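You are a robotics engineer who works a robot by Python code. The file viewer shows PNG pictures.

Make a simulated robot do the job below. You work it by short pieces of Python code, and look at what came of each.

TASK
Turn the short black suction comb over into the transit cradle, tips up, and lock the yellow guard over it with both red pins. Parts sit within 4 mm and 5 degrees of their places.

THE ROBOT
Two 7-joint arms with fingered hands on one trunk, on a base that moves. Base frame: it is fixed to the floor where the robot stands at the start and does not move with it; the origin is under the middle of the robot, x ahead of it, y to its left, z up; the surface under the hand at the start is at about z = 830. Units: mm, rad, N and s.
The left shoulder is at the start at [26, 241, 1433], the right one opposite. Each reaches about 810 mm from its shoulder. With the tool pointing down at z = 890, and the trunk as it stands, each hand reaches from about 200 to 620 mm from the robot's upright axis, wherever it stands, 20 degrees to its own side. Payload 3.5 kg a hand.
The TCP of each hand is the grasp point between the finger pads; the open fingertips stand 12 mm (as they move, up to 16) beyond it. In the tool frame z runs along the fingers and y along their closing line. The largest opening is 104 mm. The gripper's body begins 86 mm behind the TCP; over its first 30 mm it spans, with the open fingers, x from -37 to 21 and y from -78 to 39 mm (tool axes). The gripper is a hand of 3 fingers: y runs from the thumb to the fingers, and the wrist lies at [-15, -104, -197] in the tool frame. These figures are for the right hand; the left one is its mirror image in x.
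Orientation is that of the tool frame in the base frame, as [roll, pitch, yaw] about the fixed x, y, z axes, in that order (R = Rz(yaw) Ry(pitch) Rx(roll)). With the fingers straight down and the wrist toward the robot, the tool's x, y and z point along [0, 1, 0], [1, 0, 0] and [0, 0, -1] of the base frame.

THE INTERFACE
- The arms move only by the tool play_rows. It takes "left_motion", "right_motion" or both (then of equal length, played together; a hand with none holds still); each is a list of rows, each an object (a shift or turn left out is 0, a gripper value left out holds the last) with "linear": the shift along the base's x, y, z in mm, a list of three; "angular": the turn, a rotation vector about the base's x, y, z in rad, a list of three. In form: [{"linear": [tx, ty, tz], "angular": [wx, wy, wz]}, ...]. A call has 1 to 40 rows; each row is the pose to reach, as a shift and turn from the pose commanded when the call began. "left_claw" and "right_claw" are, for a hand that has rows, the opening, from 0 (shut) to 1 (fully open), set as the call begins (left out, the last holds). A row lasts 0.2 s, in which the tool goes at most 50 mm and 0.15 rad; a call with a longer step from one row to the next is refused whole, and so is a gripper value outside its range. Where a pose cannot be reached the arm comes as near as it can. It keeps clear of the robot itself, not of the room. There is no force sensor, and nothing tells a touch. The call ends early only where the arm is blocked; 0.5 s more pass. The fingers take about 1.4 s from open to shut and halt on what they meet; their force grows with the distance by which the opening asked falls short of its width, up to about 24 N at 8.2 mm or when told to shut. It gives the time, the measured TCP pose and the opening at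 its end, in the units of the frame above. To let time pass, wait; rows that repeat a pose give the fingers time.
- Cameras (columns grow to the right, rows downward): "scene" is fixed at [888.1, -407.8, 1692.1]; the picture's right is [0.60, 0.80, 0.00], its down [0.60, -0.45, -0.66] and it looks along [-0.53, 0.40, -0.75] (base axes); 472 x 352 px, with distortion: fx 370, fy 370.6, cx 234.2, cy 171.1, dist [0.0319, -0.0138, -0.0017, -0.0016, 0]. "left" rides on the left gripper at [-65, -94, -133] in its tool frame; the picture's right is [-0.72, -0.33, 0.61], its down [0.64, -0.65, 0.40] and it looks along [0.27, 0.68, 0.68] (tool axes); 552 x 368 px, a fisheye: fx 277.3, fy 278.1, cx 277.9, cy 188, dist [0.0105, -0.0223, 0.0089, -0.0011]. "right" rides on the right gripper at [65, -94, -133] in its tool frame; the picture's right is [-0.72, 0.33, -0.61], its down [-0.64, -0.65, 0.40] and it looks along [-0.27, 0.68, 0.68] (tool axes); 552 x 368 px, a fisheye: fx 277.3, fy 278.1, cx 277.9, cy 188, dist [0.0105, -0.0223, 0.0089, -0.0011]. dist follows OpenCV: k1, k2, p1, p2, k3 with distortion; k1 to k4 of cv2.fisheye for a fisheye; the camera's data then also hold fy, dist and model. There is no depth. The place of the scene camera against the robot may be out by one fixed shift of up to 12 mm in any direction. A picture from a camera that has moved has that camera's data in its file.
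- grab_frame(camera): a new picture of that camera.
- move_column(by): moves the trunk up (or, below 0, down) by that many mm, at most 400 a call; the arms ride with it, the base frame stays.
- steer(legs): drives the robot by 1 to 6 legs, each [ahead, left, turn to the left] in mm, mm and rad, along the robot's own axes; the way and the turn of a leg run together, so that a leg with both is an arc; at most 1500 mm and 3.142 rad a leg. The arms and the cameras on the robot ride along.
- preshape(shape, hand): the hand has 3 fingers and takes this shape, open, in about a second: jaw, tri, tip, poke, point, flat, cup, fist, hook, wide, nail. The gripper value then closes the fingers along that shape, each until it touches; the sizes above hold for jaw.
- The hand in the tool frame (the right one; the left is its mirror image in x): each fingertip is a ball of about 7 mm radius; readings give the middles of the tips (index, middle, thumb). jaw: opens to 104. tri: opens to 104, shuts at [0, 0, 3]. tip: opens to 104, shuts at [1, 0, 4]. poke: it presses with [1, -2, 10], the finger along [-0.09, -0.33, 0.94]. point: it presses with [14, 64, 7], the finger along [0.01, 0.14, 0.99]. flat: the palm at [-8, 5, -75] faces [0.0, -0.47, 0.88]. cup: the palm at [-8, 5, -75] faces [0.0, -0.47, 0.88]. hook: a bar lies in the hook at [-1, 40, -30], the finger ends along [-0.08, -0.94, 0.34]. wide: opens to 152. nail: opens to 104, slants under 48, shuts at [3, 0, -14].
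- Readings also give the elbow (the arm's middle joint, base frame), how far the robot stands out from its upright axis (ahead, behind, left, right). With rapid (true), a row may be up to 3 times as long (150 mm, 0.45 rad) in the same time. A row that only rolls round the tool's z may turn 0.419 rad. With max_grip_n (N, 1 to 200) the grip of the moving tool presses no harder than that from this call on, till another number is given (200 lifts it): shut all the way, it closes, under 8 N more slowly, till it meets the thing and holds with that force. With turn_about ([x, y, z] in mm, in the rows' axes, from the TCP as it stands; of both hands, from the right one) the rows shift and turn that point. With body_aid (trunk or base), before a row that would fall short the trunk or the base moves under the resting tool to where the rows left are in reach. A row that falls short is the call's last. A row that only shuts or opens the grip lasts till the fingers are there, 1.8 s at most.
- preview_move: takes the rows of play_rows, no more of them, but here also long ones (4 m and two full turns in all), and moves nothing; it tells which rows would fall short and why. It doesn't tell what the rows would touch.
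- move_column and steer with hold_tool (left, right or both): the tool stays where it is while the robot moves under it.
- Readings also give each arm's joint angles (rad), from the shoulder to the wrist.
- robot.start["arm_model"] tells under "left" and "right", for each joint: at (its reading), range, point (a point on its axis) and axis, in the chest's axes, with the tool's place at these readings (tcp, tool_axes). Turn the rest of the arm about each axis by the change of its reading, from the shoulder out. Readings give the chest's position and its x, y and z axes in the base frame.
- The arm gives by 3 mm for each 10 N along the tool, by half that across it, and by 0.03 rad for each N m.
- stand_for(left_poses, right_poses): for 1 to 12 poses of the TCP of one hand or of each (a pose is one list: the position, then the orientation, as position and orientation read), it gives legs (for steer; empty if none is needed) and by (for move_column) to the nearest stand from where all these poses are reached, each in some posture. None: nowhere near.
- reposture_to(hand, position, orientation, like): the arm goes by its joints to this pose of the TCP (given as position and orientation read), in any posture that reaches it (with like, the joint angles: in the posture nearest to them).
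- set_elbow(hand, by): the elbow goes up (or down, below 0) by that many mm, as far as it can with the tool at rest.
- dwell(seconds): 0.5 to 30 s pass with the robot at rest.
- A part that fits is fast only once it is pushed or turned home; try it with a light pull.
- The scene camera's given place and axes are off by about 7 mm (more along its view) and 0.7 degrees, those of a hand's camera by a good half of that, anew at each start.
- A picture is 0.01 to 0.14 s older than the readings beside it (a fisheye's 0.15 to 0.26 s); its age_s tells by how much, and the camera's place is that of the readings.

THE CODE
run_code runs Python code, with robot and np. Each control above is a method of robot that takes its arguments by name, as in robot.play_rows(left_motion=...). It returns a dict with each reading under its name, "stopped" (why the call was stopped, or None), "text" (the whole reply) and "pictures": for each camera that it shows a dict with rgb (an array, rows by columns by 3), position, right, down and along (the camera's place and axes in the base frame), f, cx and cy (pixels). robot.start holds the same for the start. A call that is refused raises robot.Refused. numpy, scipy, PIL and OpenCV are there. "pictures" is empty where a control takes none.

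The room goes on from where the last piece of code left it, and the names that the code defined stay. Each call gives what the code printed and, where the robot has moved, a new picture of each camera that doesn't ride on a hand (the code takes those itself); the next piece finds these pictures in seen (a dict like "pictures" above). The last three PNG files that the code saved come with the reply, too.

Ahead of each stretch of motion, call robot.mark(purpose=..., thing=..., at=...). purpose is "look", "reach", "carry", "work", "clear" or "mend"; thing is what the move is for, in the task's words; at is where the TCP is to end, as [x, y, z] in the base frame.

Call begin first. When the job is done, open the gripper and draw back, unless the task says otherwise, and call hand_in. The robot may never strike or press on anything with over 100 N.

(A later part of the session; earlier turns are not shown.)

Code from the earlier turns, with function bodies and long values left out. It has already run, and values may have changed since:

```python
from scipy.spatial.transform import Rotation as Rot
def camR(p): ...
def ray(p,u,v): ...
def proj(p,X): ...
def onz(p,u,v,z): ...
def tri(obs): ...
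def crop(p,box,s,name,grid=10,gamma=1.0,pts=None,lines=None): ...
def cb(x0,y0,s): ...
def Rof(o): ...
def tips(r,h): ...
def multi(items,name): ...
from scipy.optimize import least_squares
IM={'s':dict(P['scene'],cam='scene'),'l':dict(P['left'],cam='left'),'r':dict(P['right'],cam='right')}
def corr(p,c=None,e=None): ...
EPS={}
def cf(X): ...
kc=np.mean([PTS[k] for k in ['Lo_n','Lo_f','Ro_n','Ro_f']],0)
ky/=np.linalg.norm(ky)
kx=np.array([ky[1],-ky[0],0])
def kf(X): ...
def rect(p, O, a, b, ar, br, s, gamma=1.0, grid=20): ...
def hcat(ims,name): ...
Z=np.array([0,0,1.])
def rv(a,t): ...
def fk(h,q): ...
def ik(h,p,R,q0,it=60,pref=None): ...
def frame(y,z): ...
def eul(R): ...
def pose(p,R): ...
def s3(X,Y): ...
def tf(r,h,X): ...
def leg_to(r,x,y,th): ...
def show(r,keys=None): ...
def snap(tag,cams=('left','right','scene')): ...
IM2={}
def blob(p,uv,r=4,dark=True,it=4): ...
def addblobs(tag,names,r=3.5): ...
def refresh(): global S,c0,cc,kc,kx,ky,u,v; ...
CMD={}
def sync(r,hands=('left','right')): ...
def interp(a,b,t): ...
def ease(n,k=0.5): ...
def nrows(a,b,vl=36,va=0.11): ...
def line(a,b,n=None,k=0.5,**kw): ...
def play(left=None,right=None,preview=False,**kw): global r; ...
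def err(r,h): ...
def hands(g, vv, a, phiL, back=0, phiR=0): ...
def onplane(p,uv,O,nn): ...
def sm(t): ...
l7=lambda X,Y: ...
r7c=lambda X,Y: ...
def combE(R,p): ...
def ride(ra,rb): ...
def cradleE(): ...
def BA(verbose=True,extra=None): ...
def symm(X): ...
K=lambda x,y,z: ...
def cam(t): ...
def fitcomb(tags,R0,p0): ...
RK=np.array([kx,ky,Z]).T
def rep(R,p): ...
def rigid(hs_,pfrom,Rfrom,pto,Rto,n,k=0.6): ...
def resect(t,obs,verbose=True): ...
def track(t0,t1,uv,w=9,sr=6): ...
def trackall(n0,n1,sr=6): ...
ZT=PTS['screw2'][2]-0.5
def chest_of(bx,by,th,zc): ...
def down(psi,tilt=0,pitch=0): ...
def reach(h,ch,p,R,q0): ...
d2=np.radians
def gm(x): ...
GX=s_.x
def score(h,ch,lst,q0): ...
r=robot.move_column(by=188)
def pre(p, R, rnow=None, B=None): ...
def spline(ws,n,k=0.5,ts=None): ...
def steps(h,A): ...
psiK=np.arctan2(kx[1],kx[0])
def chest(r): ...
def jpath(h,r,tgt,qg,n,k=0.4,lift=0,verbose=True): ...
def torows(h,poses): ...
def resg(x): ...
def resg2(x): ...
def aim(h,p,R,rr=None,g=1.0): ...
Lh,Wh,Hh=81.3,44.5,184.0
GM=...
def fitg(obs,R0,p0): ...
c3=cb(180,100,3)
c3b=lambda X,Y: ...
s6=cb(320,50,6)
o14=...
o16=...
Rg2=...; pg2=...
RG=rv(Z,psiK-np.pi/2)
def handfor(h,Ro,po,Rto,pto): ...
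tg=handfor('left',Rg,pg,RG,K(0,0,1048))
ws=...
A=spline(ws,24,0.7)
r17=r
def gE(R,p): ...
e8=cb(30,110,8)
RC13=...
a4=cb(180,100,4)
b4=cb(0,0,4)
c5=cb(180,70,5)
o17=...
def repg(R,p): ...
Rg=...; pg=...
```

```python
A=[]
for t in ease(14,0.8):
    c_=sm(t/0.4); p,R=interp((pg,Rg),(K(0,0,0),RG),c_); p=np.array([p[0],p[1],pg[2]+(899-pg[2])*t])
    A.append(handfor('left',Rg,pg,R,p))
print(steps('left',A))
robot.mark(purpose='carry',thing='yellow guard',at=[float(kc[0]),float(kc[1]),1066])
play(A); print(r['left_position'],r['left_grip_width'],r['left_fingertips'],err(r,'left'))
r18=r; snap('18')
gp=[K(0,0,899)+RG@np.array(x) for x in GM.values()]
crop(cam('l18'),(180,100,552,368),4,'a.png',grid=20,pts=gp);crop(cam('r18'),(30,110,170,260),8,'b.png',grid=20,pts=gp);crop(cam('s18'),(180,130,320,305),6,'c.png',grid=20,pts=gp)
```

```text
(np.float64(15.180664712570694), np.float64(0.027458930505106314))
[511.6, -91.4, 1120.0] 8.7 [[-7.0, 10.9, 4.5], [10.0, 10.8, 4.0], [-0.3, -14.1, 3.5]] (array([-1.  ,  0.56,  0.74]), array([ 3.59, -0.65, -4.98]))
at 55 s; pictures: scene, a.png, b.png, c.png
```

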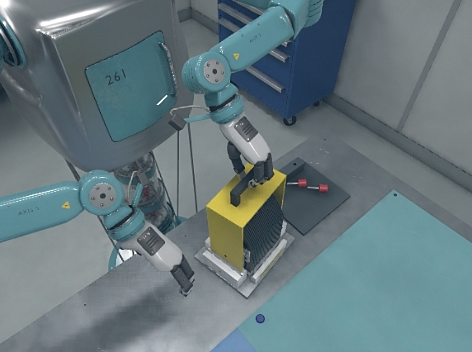

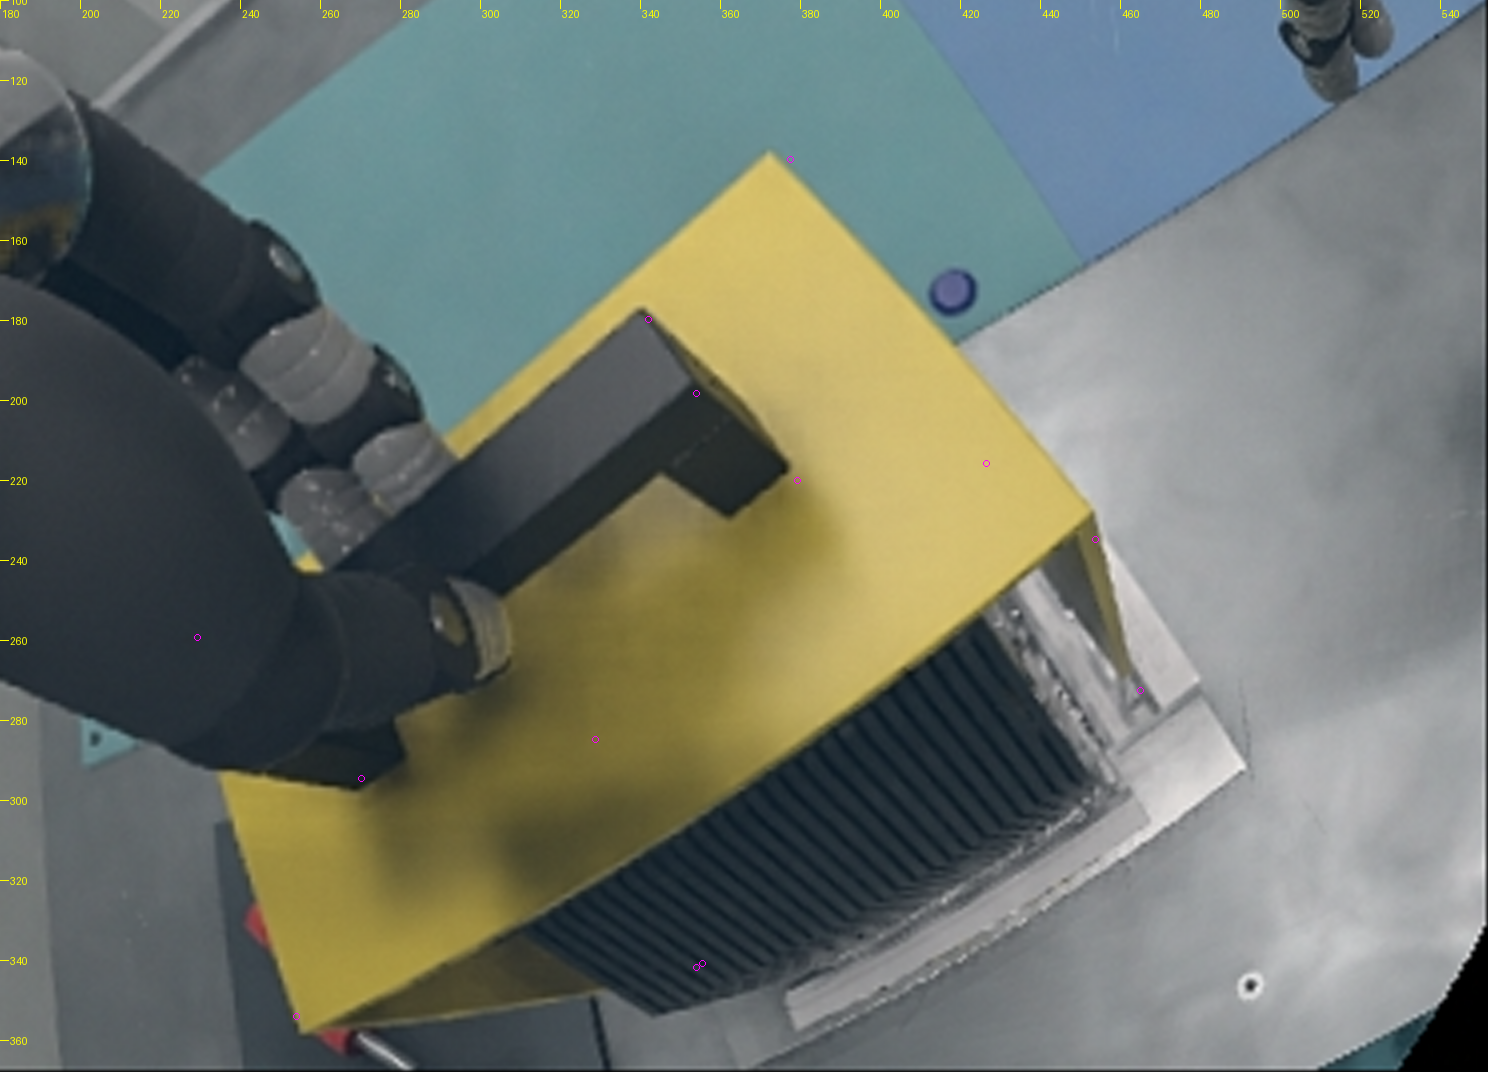

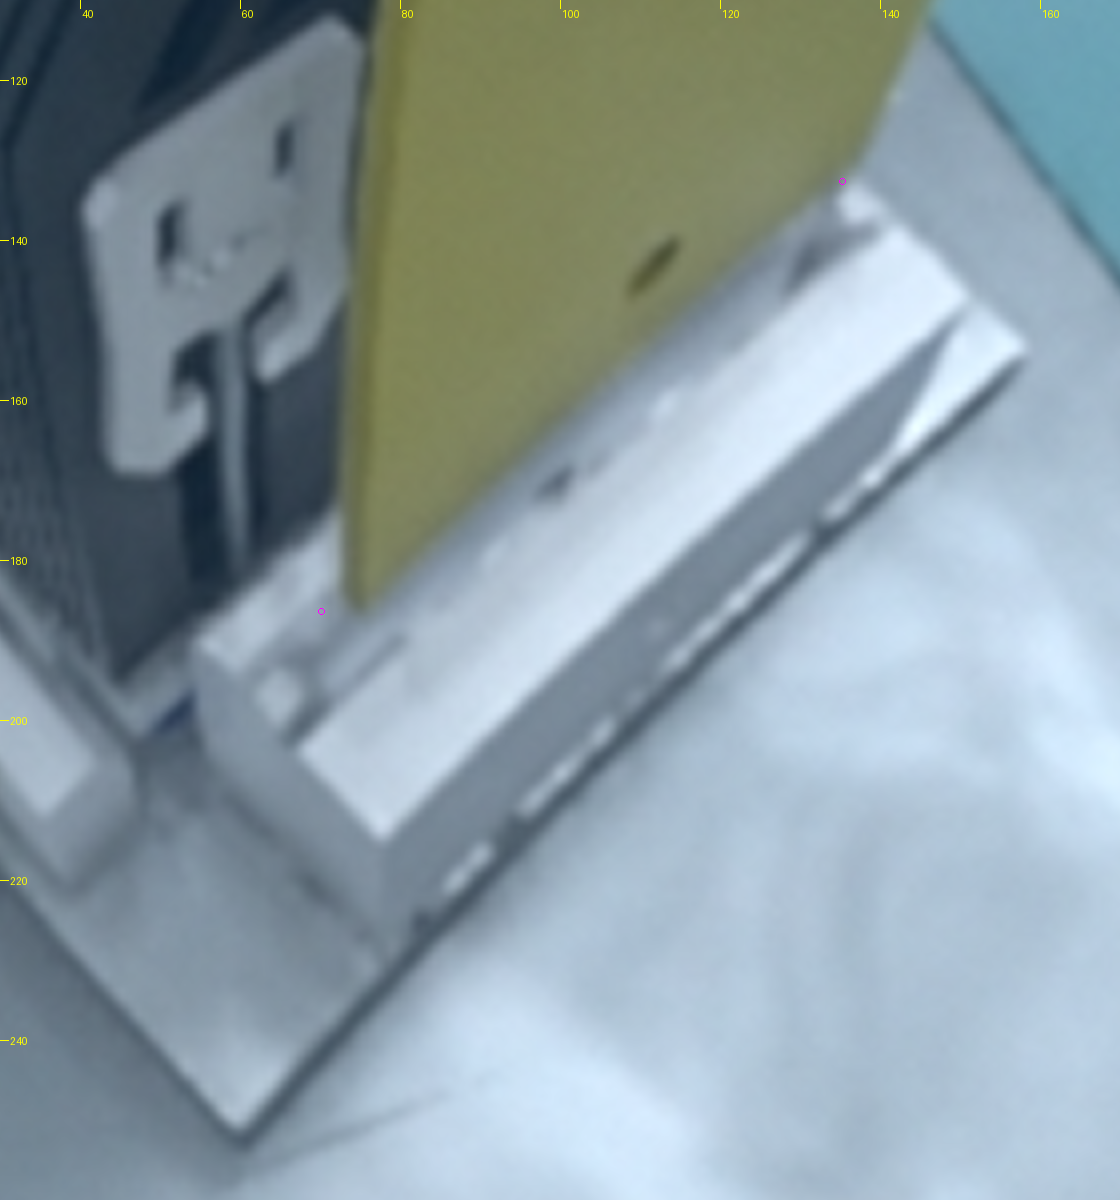

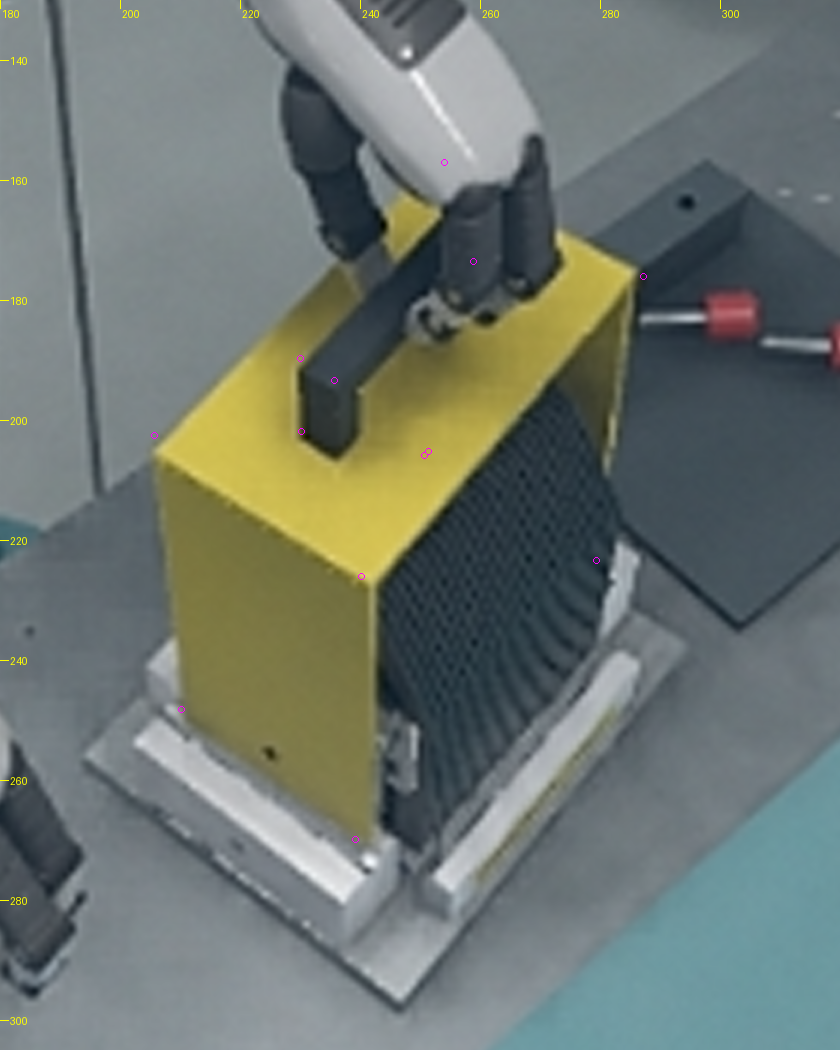

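```python
snap('18b')
print([track('l18','l18b',a4(*q),w=8) for q in [(769,151),(1092,511),(301,1033)]],[a4(*q) for q in [(769,151),(1092,511),(301,1033)]])
resect('r18',{'Ro_n':e8(382,841),'Ro_f':e8(970,300),'pl_nR':e8(240,1133),'wn_oR':e8(49,818),'Rs_n':e8(279,694),'dot':blob(IM2['r18'],(186.4,146),9)})
resect('l18',{'screw2':a4(1251,985),'pl_nR':a4(1246,768),'Ro_n':a4(1199,682),'dot':a4(952,290),'wn_oL':a4(794,1030)})
c6=cb(180,130,6)
o18={'l18':{'tC':a4(769,151),'tD':a4(1093,511),'tA':a4(301,1033),'fD':a4(1132,676),'hC':a4(641,307),'hD':a4(692,380),'pD':a4(791,467)},
 's18':{'tD':c6(154,453),'tC':c6(375,584),'tB':c6(638,269),'fC':c6(373,848)},
 'r18':{'fD':e8(362,612),'fC':e8(857,176)}}
for tg_ in (['l18'],['l18','r18'],['l18','s18','r18']):
    Rg,pg=fitg({t:o18[t] for t in tg_},RG,K(0,0,899)); repg(Rg,pg)
print(kf(onz(cam('r18'),*e8(362,612),pg[2])),kf(onz(cam('r18'),*e8(857,176),pg[2])))
# slot section on the far end face of the left block
hcat([rect(cam('l8'),K(53.9,0,0),ky,Z,(60,105),(870,895),16,1.0,5),rect(cam('l9'),K(53.9,0,0),ky,Z,(60,105),(870,895),16,1.0,5)],'a.png')
hcat([rect(cam('l8'),K(0,0,889.8),kx,ky,(20,60),(60,105),14,1.0,5),rect(cam('r8'),K(0,0,889.8),kx,ky,(20,60),(-105,-60),14,1.0,5)],'b.png')
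```

```text
[((np.float64(372.2440160275437), np.float64(137.7757186703384)), 0.9996671080589294), ((np.float64(453.00535838725045), np.float64(227.77110000140965)), 0.9997384548187256), ((np.float64(255.25804005749524), np.float64(358.22971778921783)), 0.999740481376648)] [(372.25, 137.75), (453.0, 227.75), (255.25, 358.25)]
r18 eps [ 0.85 -1.04 -2.62  2.97  1.87  2.79] res [-0.  -0.  -0.2  0.1 -0.2 -0.1 -0.7 -0.1  0.4  0.3  1.  -0.5]
l18 eps [ 1.78 -0.2  -0.46 -0.89  3.37 -0.69] res [-0.6  0.4  0.1 -0.1  0.2 -0.5  0.   0.2  0.4  0.1]
res [ 0.3  0.1  0.1  0.1  0.2  0.  -0.2 -0.1 -0.2  0.  -0.1 -0.5 -0.   0.4]
guard in cradle [  0.17  -0.43 899.9 ] rot mrad [ 8.56 -9.13 45.24]
res [ 0.2 -0.1  0.1  0.3 -0.1 -0.1 -0.6 -0.2 -0.2  0.   0.  -0.4 -0.1  0.4  0.4  1.  -0.3 -0.5]
guard in cradle [  0.68  -0.1  900.11] rot mrad [ 10.19 -11.78  44.31]
res [ 0.1  0.3 -0.5 -0.   0.3 -0.6 -1.  -0.3 -0.   0.1  0.1 -0.5 -0.2  0.2 -0.  -0.7 -1.1 -0.5 -0.9 -0.3 -0.6 -0.9  0.5  0.9 -0.5 -0.4]
guard in cradle [  1.11   0.21 899.24] rot mrad [ 11.21 -11.27  45.32]
[-39.95 -82.51 899.24] [ 49.02 -79.78 899.24]
at 55 s; pictures: a.png, b.png
```

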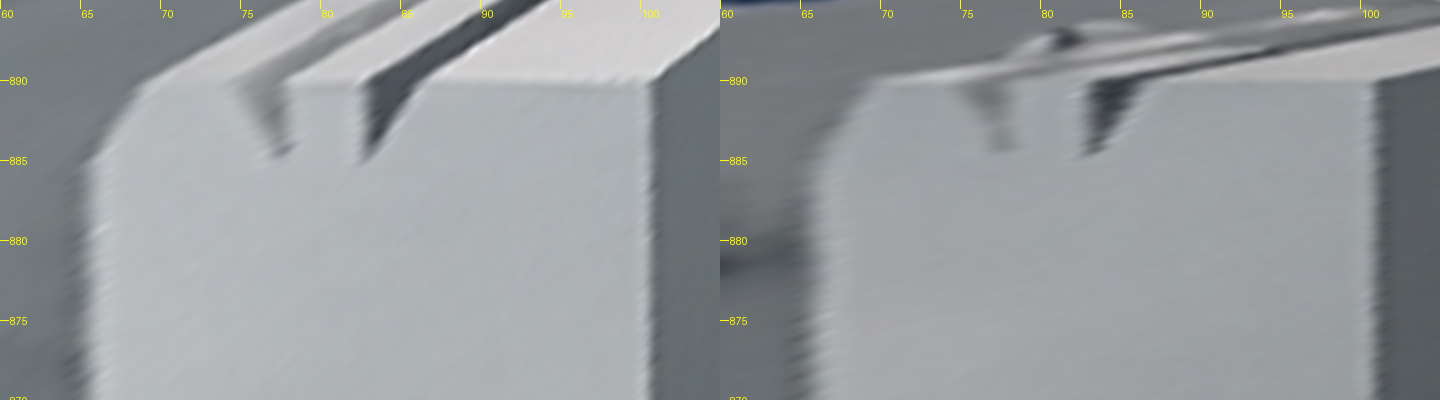

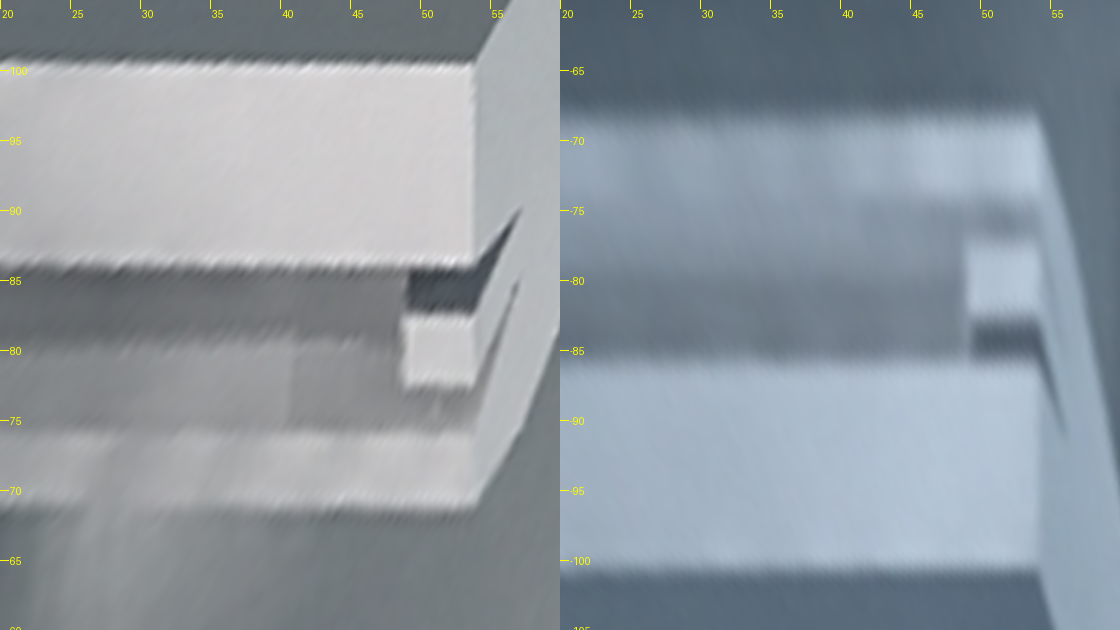

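```python
Rg,pg=fitg({t:o18[t] for t in ['l18','r18']},RG,K(0,0,899))
A=[handfor('left',Rg,pg,R,p) for p,R in line((pg,Rg),(K(0,0,892.5),RG),6,k=0.9)]
play(A); print(r['left_position'],r['left_grip_width'],r['left_fingertips'],err(r,'left'))
r19=r; snap('19')
gp=[K(0,0,892.5)+RG@np.array(x) for x in GM.values()]
resect('r19',{'Ro_n':e8(382,841),'Ro_f':e8(970,300),'pl_nR':e8(240,1133),'wn_oR':e8(49,818),'Rs_n':e8(279,694),'dot':blob(IM2['r19'],(186.4,146),9)})
crop(cam('l19'),(180,100,552,368),4,'a.png',grid=20,pts=gp);crop(cam('r19'),(30,110,170,260),8,'b.png',grid=20,pts=gp);crop(cam('s19'),(180,130,320,305),6,'c.png',grid=20,pts=gp)
```

```text
res [ 0.2 -0.1  0.1  0.3 -0.1 -0.1 -0.6 -0.2 -0.2  0.   0.  -0.4 -0.1  0.4  0.4  1.  -0.3 -0.5]
[513.1, -89.2, 1113.7] 8.7 [[-7.0, 10.9, 4.5], [10.0, 10.8, 4.0], [-0.3, -14.1, 3.5]] (array([-0.8 ,  0.09,  2.07]), array([2.42, 2.98, 3.6 ]))
r19 eps [ 0.85 -1.08 -2.54  2.61  1.85  2.86] res [-0.  -0.  -0.2  0.1 -0.2 -0.1 -0.7 -0.1  0.4  0.3  1.  -0.4]
at 56 s; pictures: scene, a.png, b.png, c.png
```

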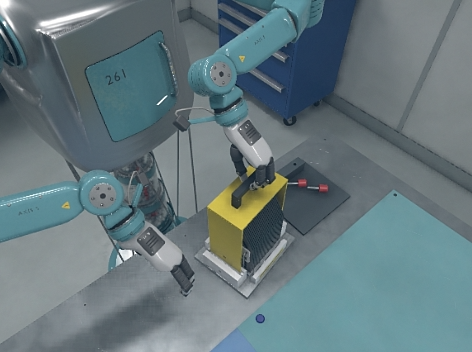

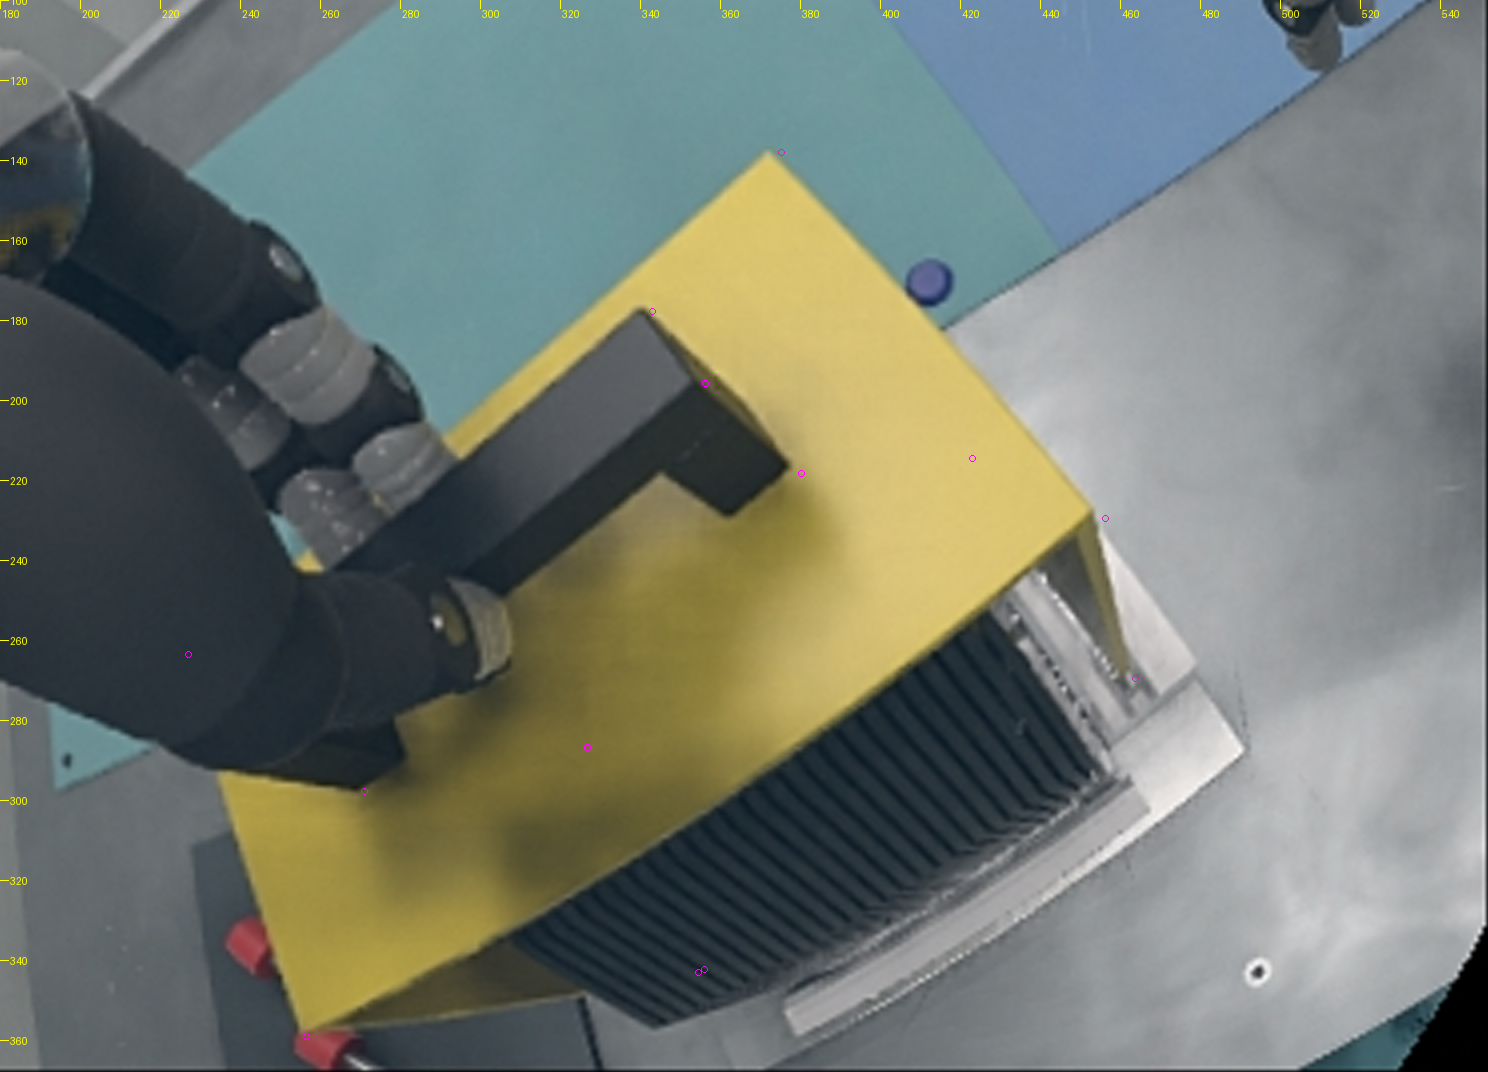

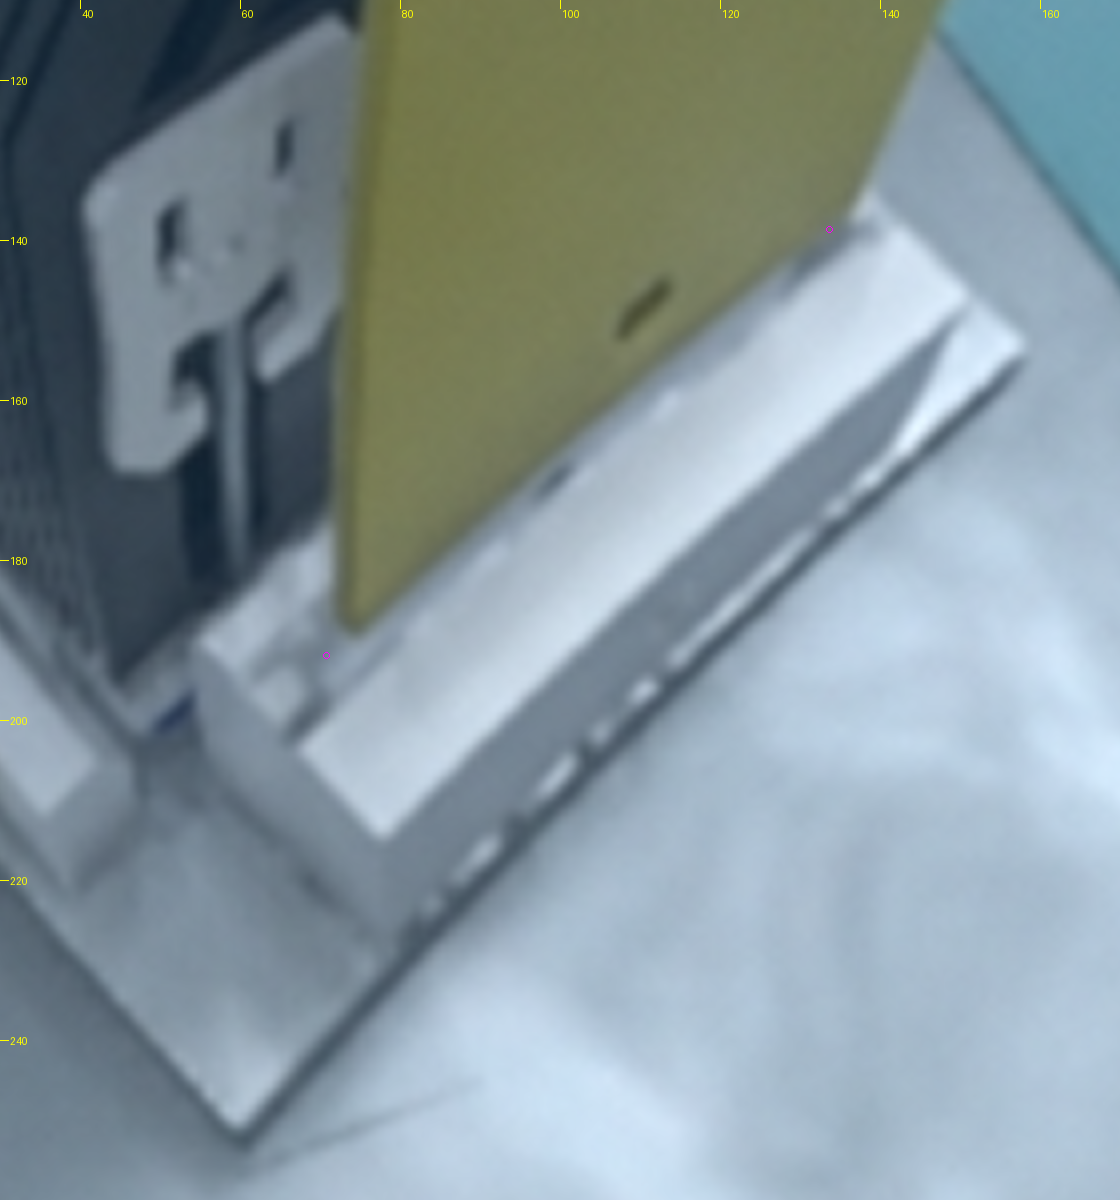

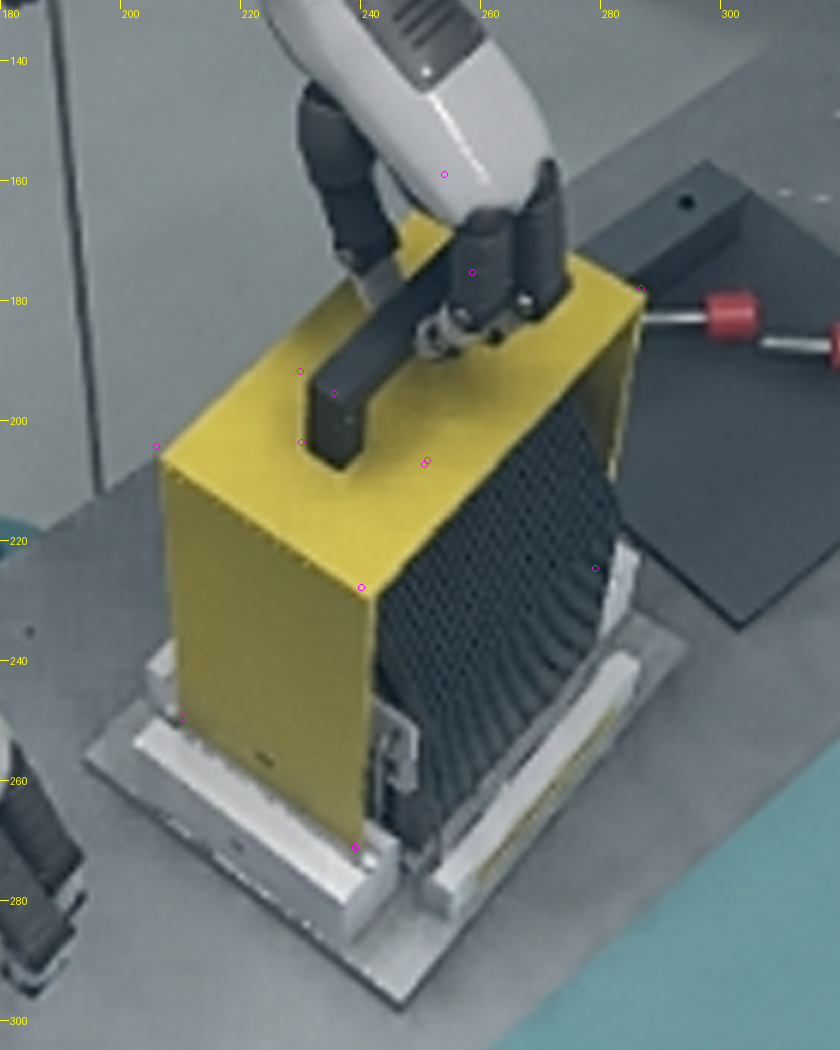

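```python
resect('l19',{'screw2':a4(1258,971),'pl_nR':a4(1245,751),'Ro_n':a4(1197,663),'dot':a4(929,281),'wn_oL':a4(795,1037)})
o19={'l19':{'tC':a4(768,150),'tD':a4(1093,510),'tA':a4(302,1034),'fD':a4(1131,675),'hC':a4(641,307),'hD':a4(692,379),'pD':a4(791,466)},
 's19':{'tD':c6(160,456),'tC':c6(374,598),'tB':c6(649,296),'fC':c6(365,853)},
 'r19':{'fD':e8(357,635),'fC':e8(849,221)}}
for tg_ in (['l19'],['l19','s19','r19'],['l19','r19']):
    Rg,pg=fitg({t:o19[t] for t in tg_},RG,K(0,0,892)); repg(Rg,pg)
print(kf(onz(cam('r19'),*e8(357,635),pg[2])),kf(onz(cam('r19'),*e8(849,221),pg[2])))
for k in ['fA','fB','fC','fD']: print(k,kf(pg+Rg@np.array(GM[k])))
```

```text
l19 eps [ 1.57  0.04  0.04 -0.61  2.03 -1.36] res [-0.3  0.3  0.2 -0.1  0.1 -0.  -0.2  0.2  0.4 -0.2]
res [ 0.3  0.2  0.1  0.   0.1 -0.  -0.1 -0.2 -0.3 -0.1  0.  -0.4 -0.1  0.5]
guard in cradle [  0.26  -0.71 891.36] rot mrad [-1.82  2.23  9.7 ]
res [-0.2 -0.1 -0.5 -0.1  0.3 -0.8 -1.6 -1.4 -0.1  0.   0.3 -0.2 -0.4  0.2 -0.1 -0.2 -1.3 -0.9 -1.1 -0.9 -0.3  0.1 -0.7  1.4 -0.6 -0.1]
guard in cradle [  2.73  -0.22 891.01] rot mrad [ 0.33 -8.01  9.16]
res [-0.1 -0.5  0.2  0.2 -0.1 -0.1 -1.2 -1.4 -0.2 -0.   0.2 -0.1 -0.2  0.3 -0.8  1.5 -0.4 -0.3]
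guard in cradle [  2.41  -0.52 891.9 ] rot mrad [-0.72 -9.28  8.68]
[-39.97 -81.78 891.9 ] [ 48.02 -81.81 891.9 ]
fA [-42.8   80.39 891.42]
fB [ 46.2   81.17 892.25]
fC [ 47.61 -81.43 892.37]
fD [-41.39 -82.2  891.55]
at 56 s; pictures: none, as the robot has not moved
```

```python
Rg=rv(Z,0.009)@rv(ky,-0.005)@RG; pg=K(2.2,-0.5,891.7)
A=[handfor('left',Rg,pg,R,p) for p,R in line((pg,Rg),(K(0,0,890),RG),2,k=0.3)+line((K(0,0,890),RG),(K(0,0,844),RG),9,k=0.6)]
play(A); print(r['stopped'],r['left_position'],r['left_grip_width'],r['left_fingertips'],err(r,'left'))
r20=r; snap('20')
gp=[K(0,0,846.3)+RG@np.array(x) for x in GM.values()]
crop(cam('l20'),(180,100,552,368),4,'a.png',grid=20,pts=gp);crop(cam('r20'),(0,0,230,260),4,'b.png',grid=20,pts=gp);crop(cam('s20'),(180,130,320,305),6,'c.png',grid=20,pts=gp)
```

```text
None [514.1, -90.6, 1071.7] 8.7 [[-5.4, 10.9, 3.1], [9.8, 11.1, 3.6], [-0.3, -14.1, 3.5]] (array([ 1.37, -1.52,  7.78]), array([ 1.78, -6.5 ,  3.55]))
at 59 s; pictures: scene, a.png, b.png, c.png
```

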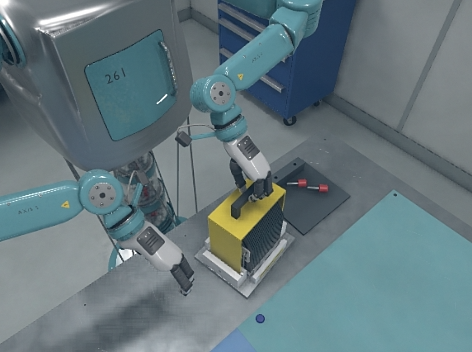

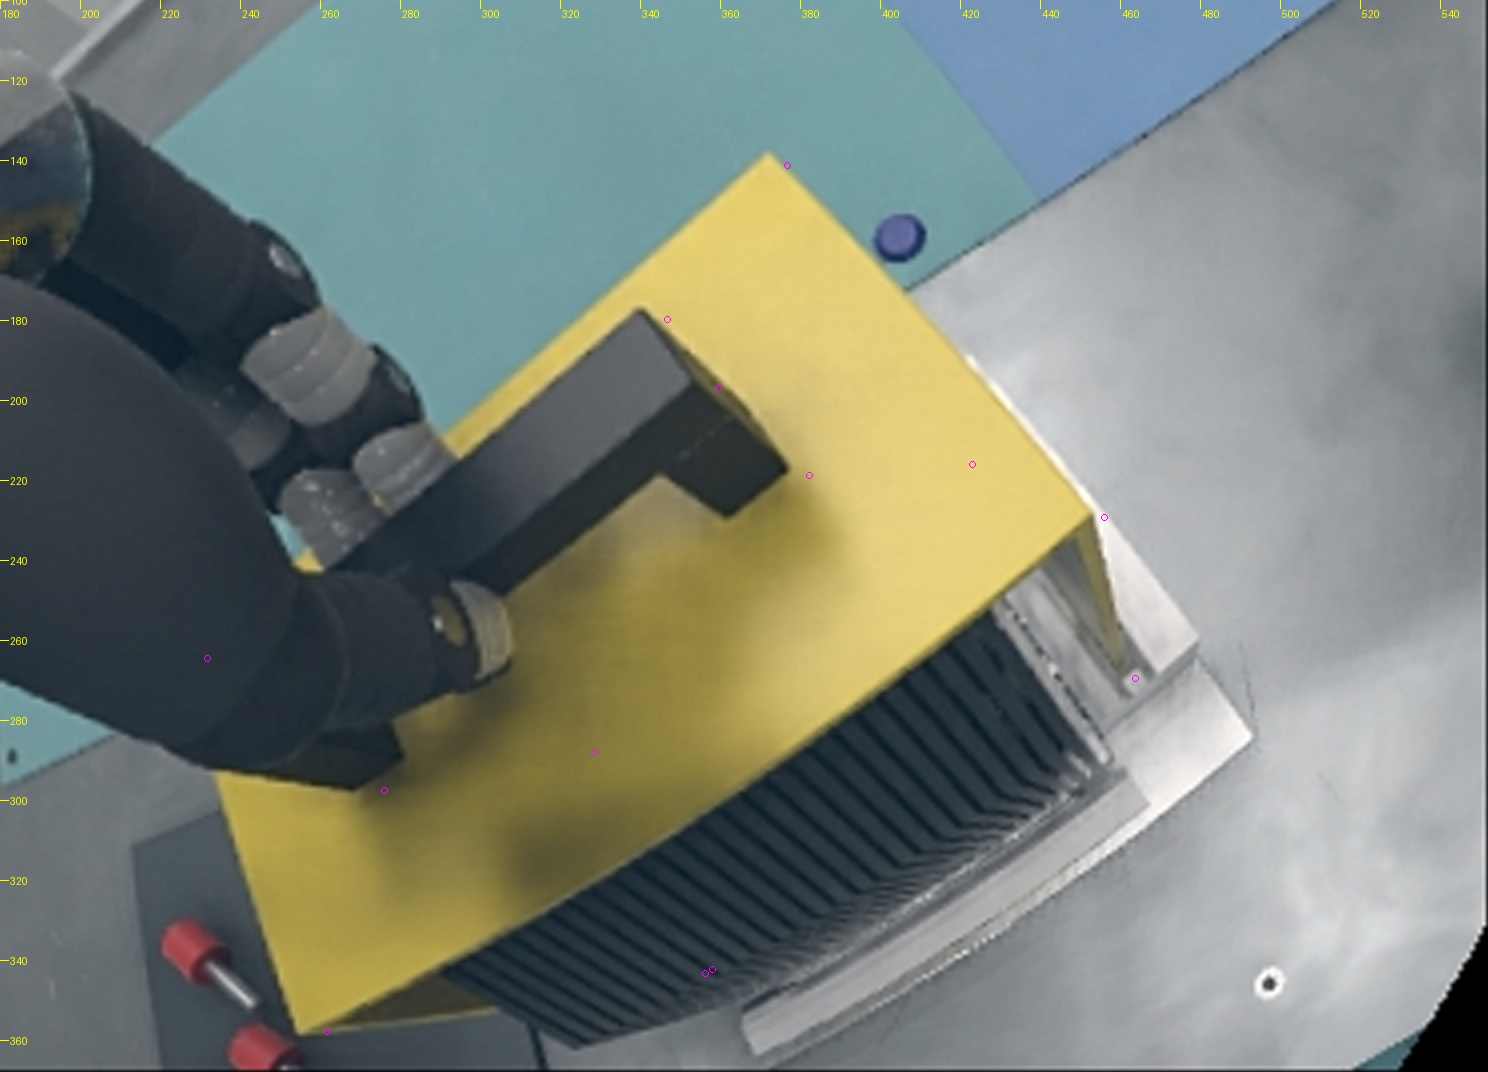

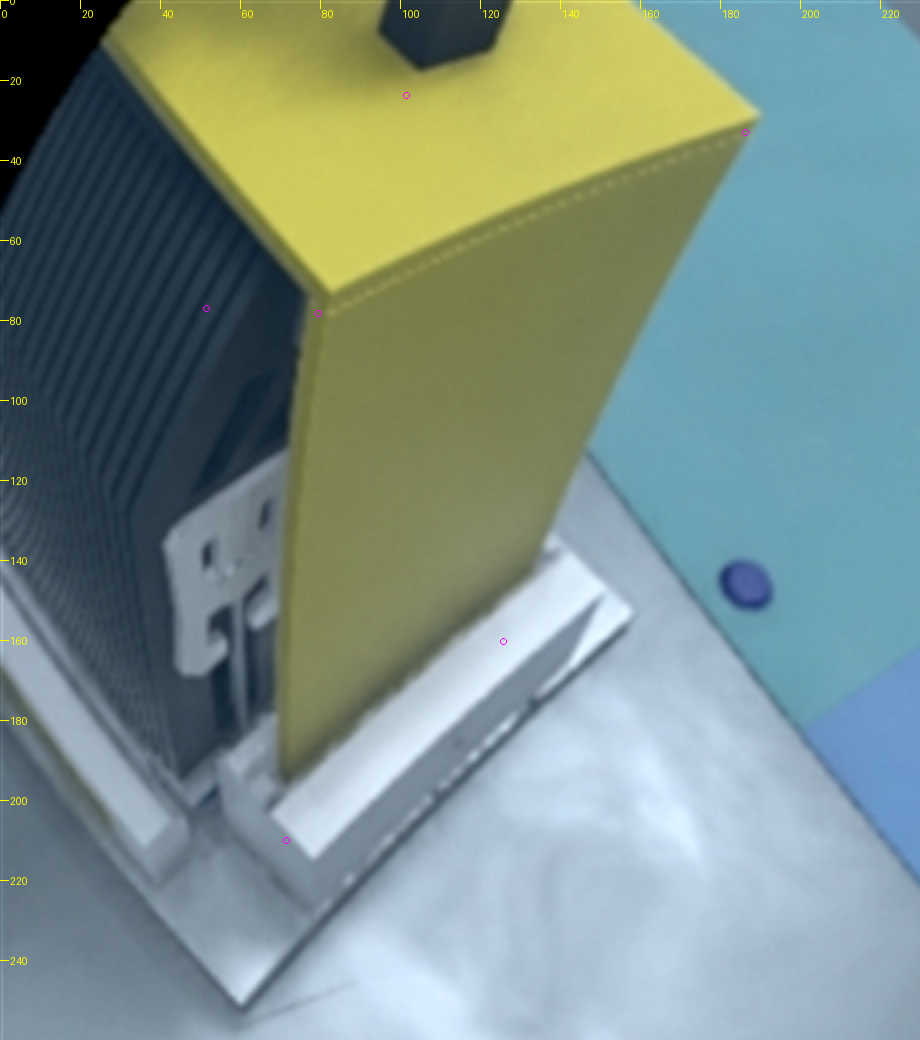

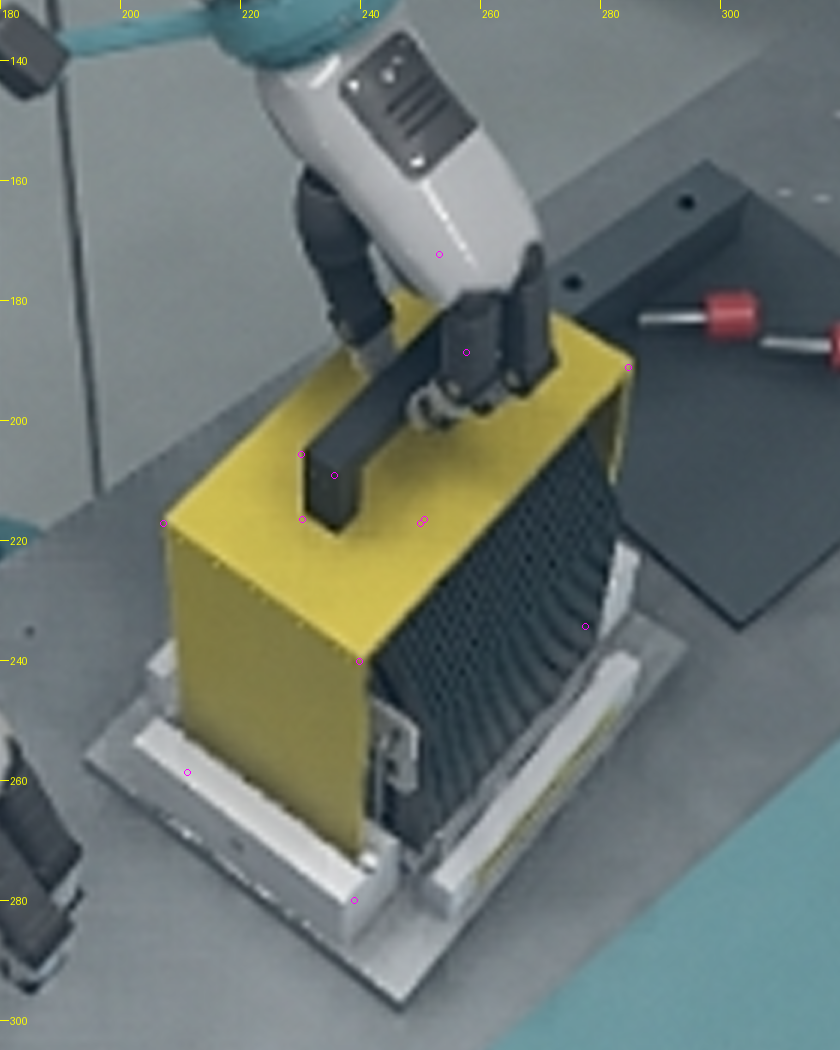

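```python
resect('r20',{'Ro_n':e8(382,841),'Ro_f':e8(970,300),'pl_nR':e8(240,1133),'wn_oR':e8(49,818),'dot':blob(IM2['r20'],(186.4,146),9)})
for t,qs in {'r17':[b4(316,226),b4(813,82),b4(662,8)],'r18':[e8(362,612),e8(857,176),e8(654,267)],'r19':[e8(357,635),e8(849,221),e8(644,310)],'r20':[b4(331,292),b4(762,113)]}.items():
    print(t,[kf(onplane(cam(t),q,K(0,-81.8 if t!='r17' else -86,0),ky)) for q in qs])
resect('l20',{'screw2':a4(1269,983),'pl_nR':a4(1254,737),'Ro_n':a4(1199,640),'dot':a4(900,237),'wn_oL':a4(754,1057)})
o20={'l20':{'tC':a4(768,150),'tD':a4(1094,512),'tA':a4(299,1035),'hC':a4(640,307),'hD':a4(691,380),'pD':a4(790,468)},
 's20':{'tD':c6(164,518),'tC':c6(365,658),'tB':c6(636,358)},
 'r20':{'tD':b4(331,292),'tC':b4(762,113)}}
for tg_ in (['l20'],['l20','s20','r20'],['l20','r20']):
    Rg,pg=fitg({t:o20[t] for t in tg_},RG,K(0,0,848)); repg(Rg,pg)
crop(cam('s17'),(198,195,245,245),16,'a.png',grid=10)
hcat([rect(cam('r19'),K(0,-81.8,0),kx,Z,(-60,60),(880,960),7,1.0,10),rect(cam('s17'),K(0,-88,0),np.array(rv(Z,-0.086)@kx),Z,(-60,60),(1030,1110),7,1.0,10)],'b.png')
```

```text
r20 eps [ 0.9   0.21 -2.02 -0.02  2.35  1.5 ] res [ 0.1  0.1 -0.1  0.3 -0.  -0.1 -0.5 -0.   1.  -0.3]
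r17 [array([ -51.19,  -86.  , 1050.94]), array([  49.  ,  -86.  , 1044.21]), array([  -4.09,  -86.  , 1068.37])]
r18 [array([-39.26, -81.8 , 897.08]), array([ 44.91, -81.8 , 905.19]), array([  4.34, -81.8 , 923.39])]
r19 [array([-39.99, -81.8 , 891.97]), array([ 48.05, -81.8 , 891.86]), array([  4.81, -81.8 , 913.84])]
r20 [array([ -43.74,  -81.8 , 1035.03]), array([  45.95,  -81.8 , 1036.26])]
l20 eps [ 1.36 -0.39 -0.51 -1.08  2.53 -1.12] res [-0.1  0.3  0.1  0.3  0.1 -0.5 -0.2  0.2  0.3 -0.2]
res [ 0.  -0.1 -0.1  0.1  0.1  0.  -0.2  0.1  0.2 -0.2 -0.1  0.2]
guard in cradle [  0.79  -0.7  852.47] rot mrad [-2.58 -8.45 -0.93]
res [-0.5 -0.3 -0.7 -0.8  0.5 -0.7  0.  -0.2  0.5 -0.6 -0.3 -0.4 -0.2 -0.2 -0.9 -0.9 -1.1 -0.2 -1.2  0.2 -1.4 -0.2]
guard in cradle [  2.7   -0.08 851.89] rot mrad [  0.76 -14.94   2.  ]
res [-0.4 -0.4 -0.4 -0.7  0.6 -0.3  0.1 -0.2  0.5 -0.6 -0.2 -0.4 -1.4 -0.1 -1.3 -0.4]
guard in cradle [  2.3   -0.35 852.16] rot mrad [ -0.21 -14.3    2.3 ]
at 59 s; pictures: a.png, b.png
```

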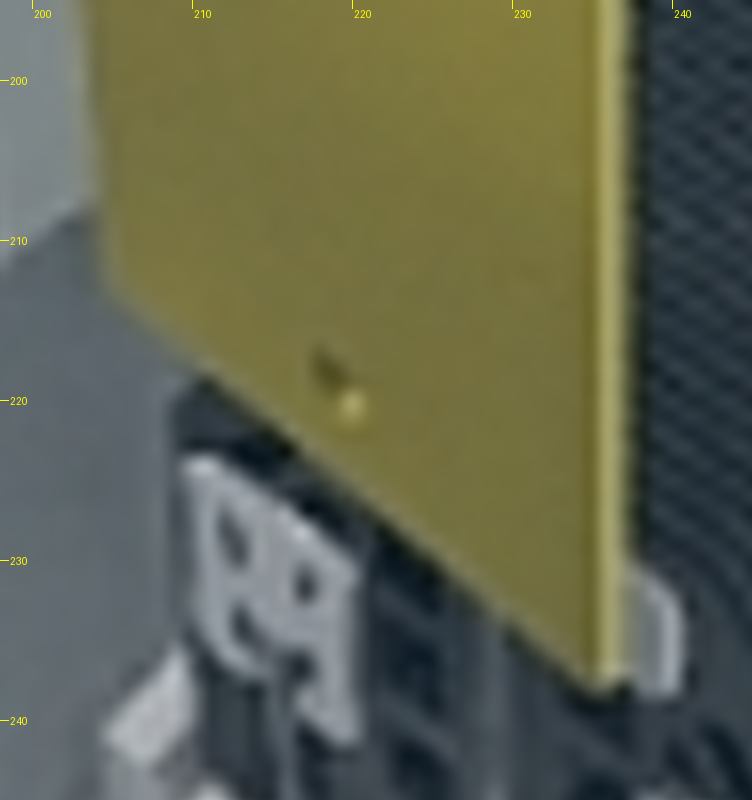

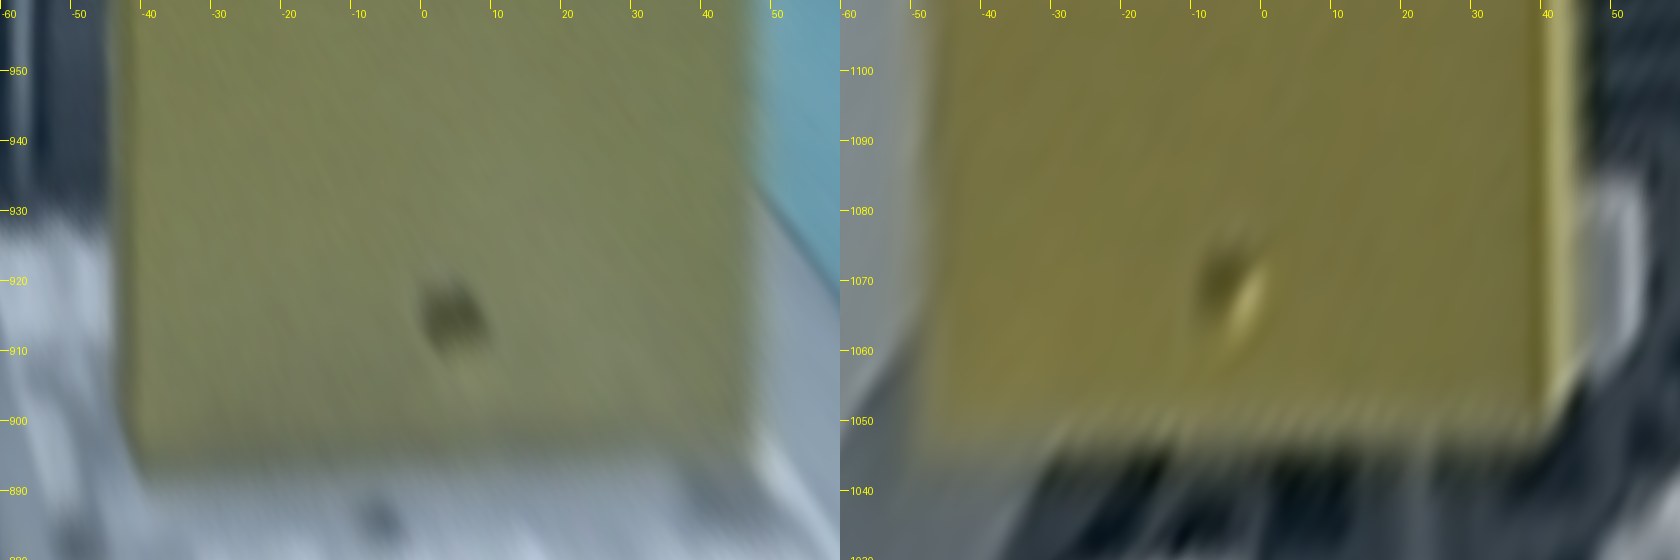

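```python
Rg17,pg17=fitg({'s17':o17['s17']},RG,K(0,0,1048))
Rg16,pg16=Rg2,pg2
Rg0=rv(Z,GX[2]);pg0=np.array([GX[0],GX[1],ZT+0.5])
ims=[rect(cam('s17'),pg17+Rg17@np.array([Lh,0,0]),Rg17[:,1],Rg17[:,2],(-50,50),(-10,50),6,0.8,5),
     rect(cam('s17'),pg17+Rg17@np.array([-Lh+3,0,0]),Rg17[:,1],Rg17[:,2],(-50,50),(-10,50),6,0.8,5),
     rect(cam('s16'),pg16+Rg16@np.array([Lh,0,0]),Rg16[:,1],Rg16[:,2],(-50,50),(-10,50),6,0.8,5)]
hcat(ims,'a.png')
Rg0=rv(Z,d2(5.8));pg0=np.array([534.3,364,ZT+0.5])
ims=[rect(cam('s16'),pg16+Rg16@np.array([-Lh+3,0,0]),Rg16[:,1],Rg16[:,2],(-50,50),(-10,50),6,0.8,5),
     rect(corr(IM['l'],e=EPS['l']),pg0+Rg0@np.array([Lh-3,0,0]),Rg0[:,1],Rg0[:,2],(-50,50),(-10,50),6,0.8,5),
     rect(corr(IM['r'],e=EPS['r']),pg0+Rg0@np.array([Lh-3,0,0]),Rg0[:,1],Rg0[:,2],(-50,50),(-10,50),6,0.8,5)]
hcat(ims,'b.png')
ims=[rect(cam('s16'),pg16+Rg16@np.array([0,-Wh,0]),Rg16[:,0],Rg16[:,2],(-90,90),(150,200),5,0.8,10),
     rect(cam('s17'),pg17+Rg17@np.array([0,Wh,0]),Rg17[:,0],Rg17[:,2],(-90,90),(150,200),5,0.8,10)]
hcat(ims,'c.png')
```

```text
res [ 0.4  0.  -0.2  0.1 -0.  -0.4  0.6 -0.3 -0.4  0.6 -0.3 -0.1]
at 59 s; pictures: a.png, b.png, c.png
```

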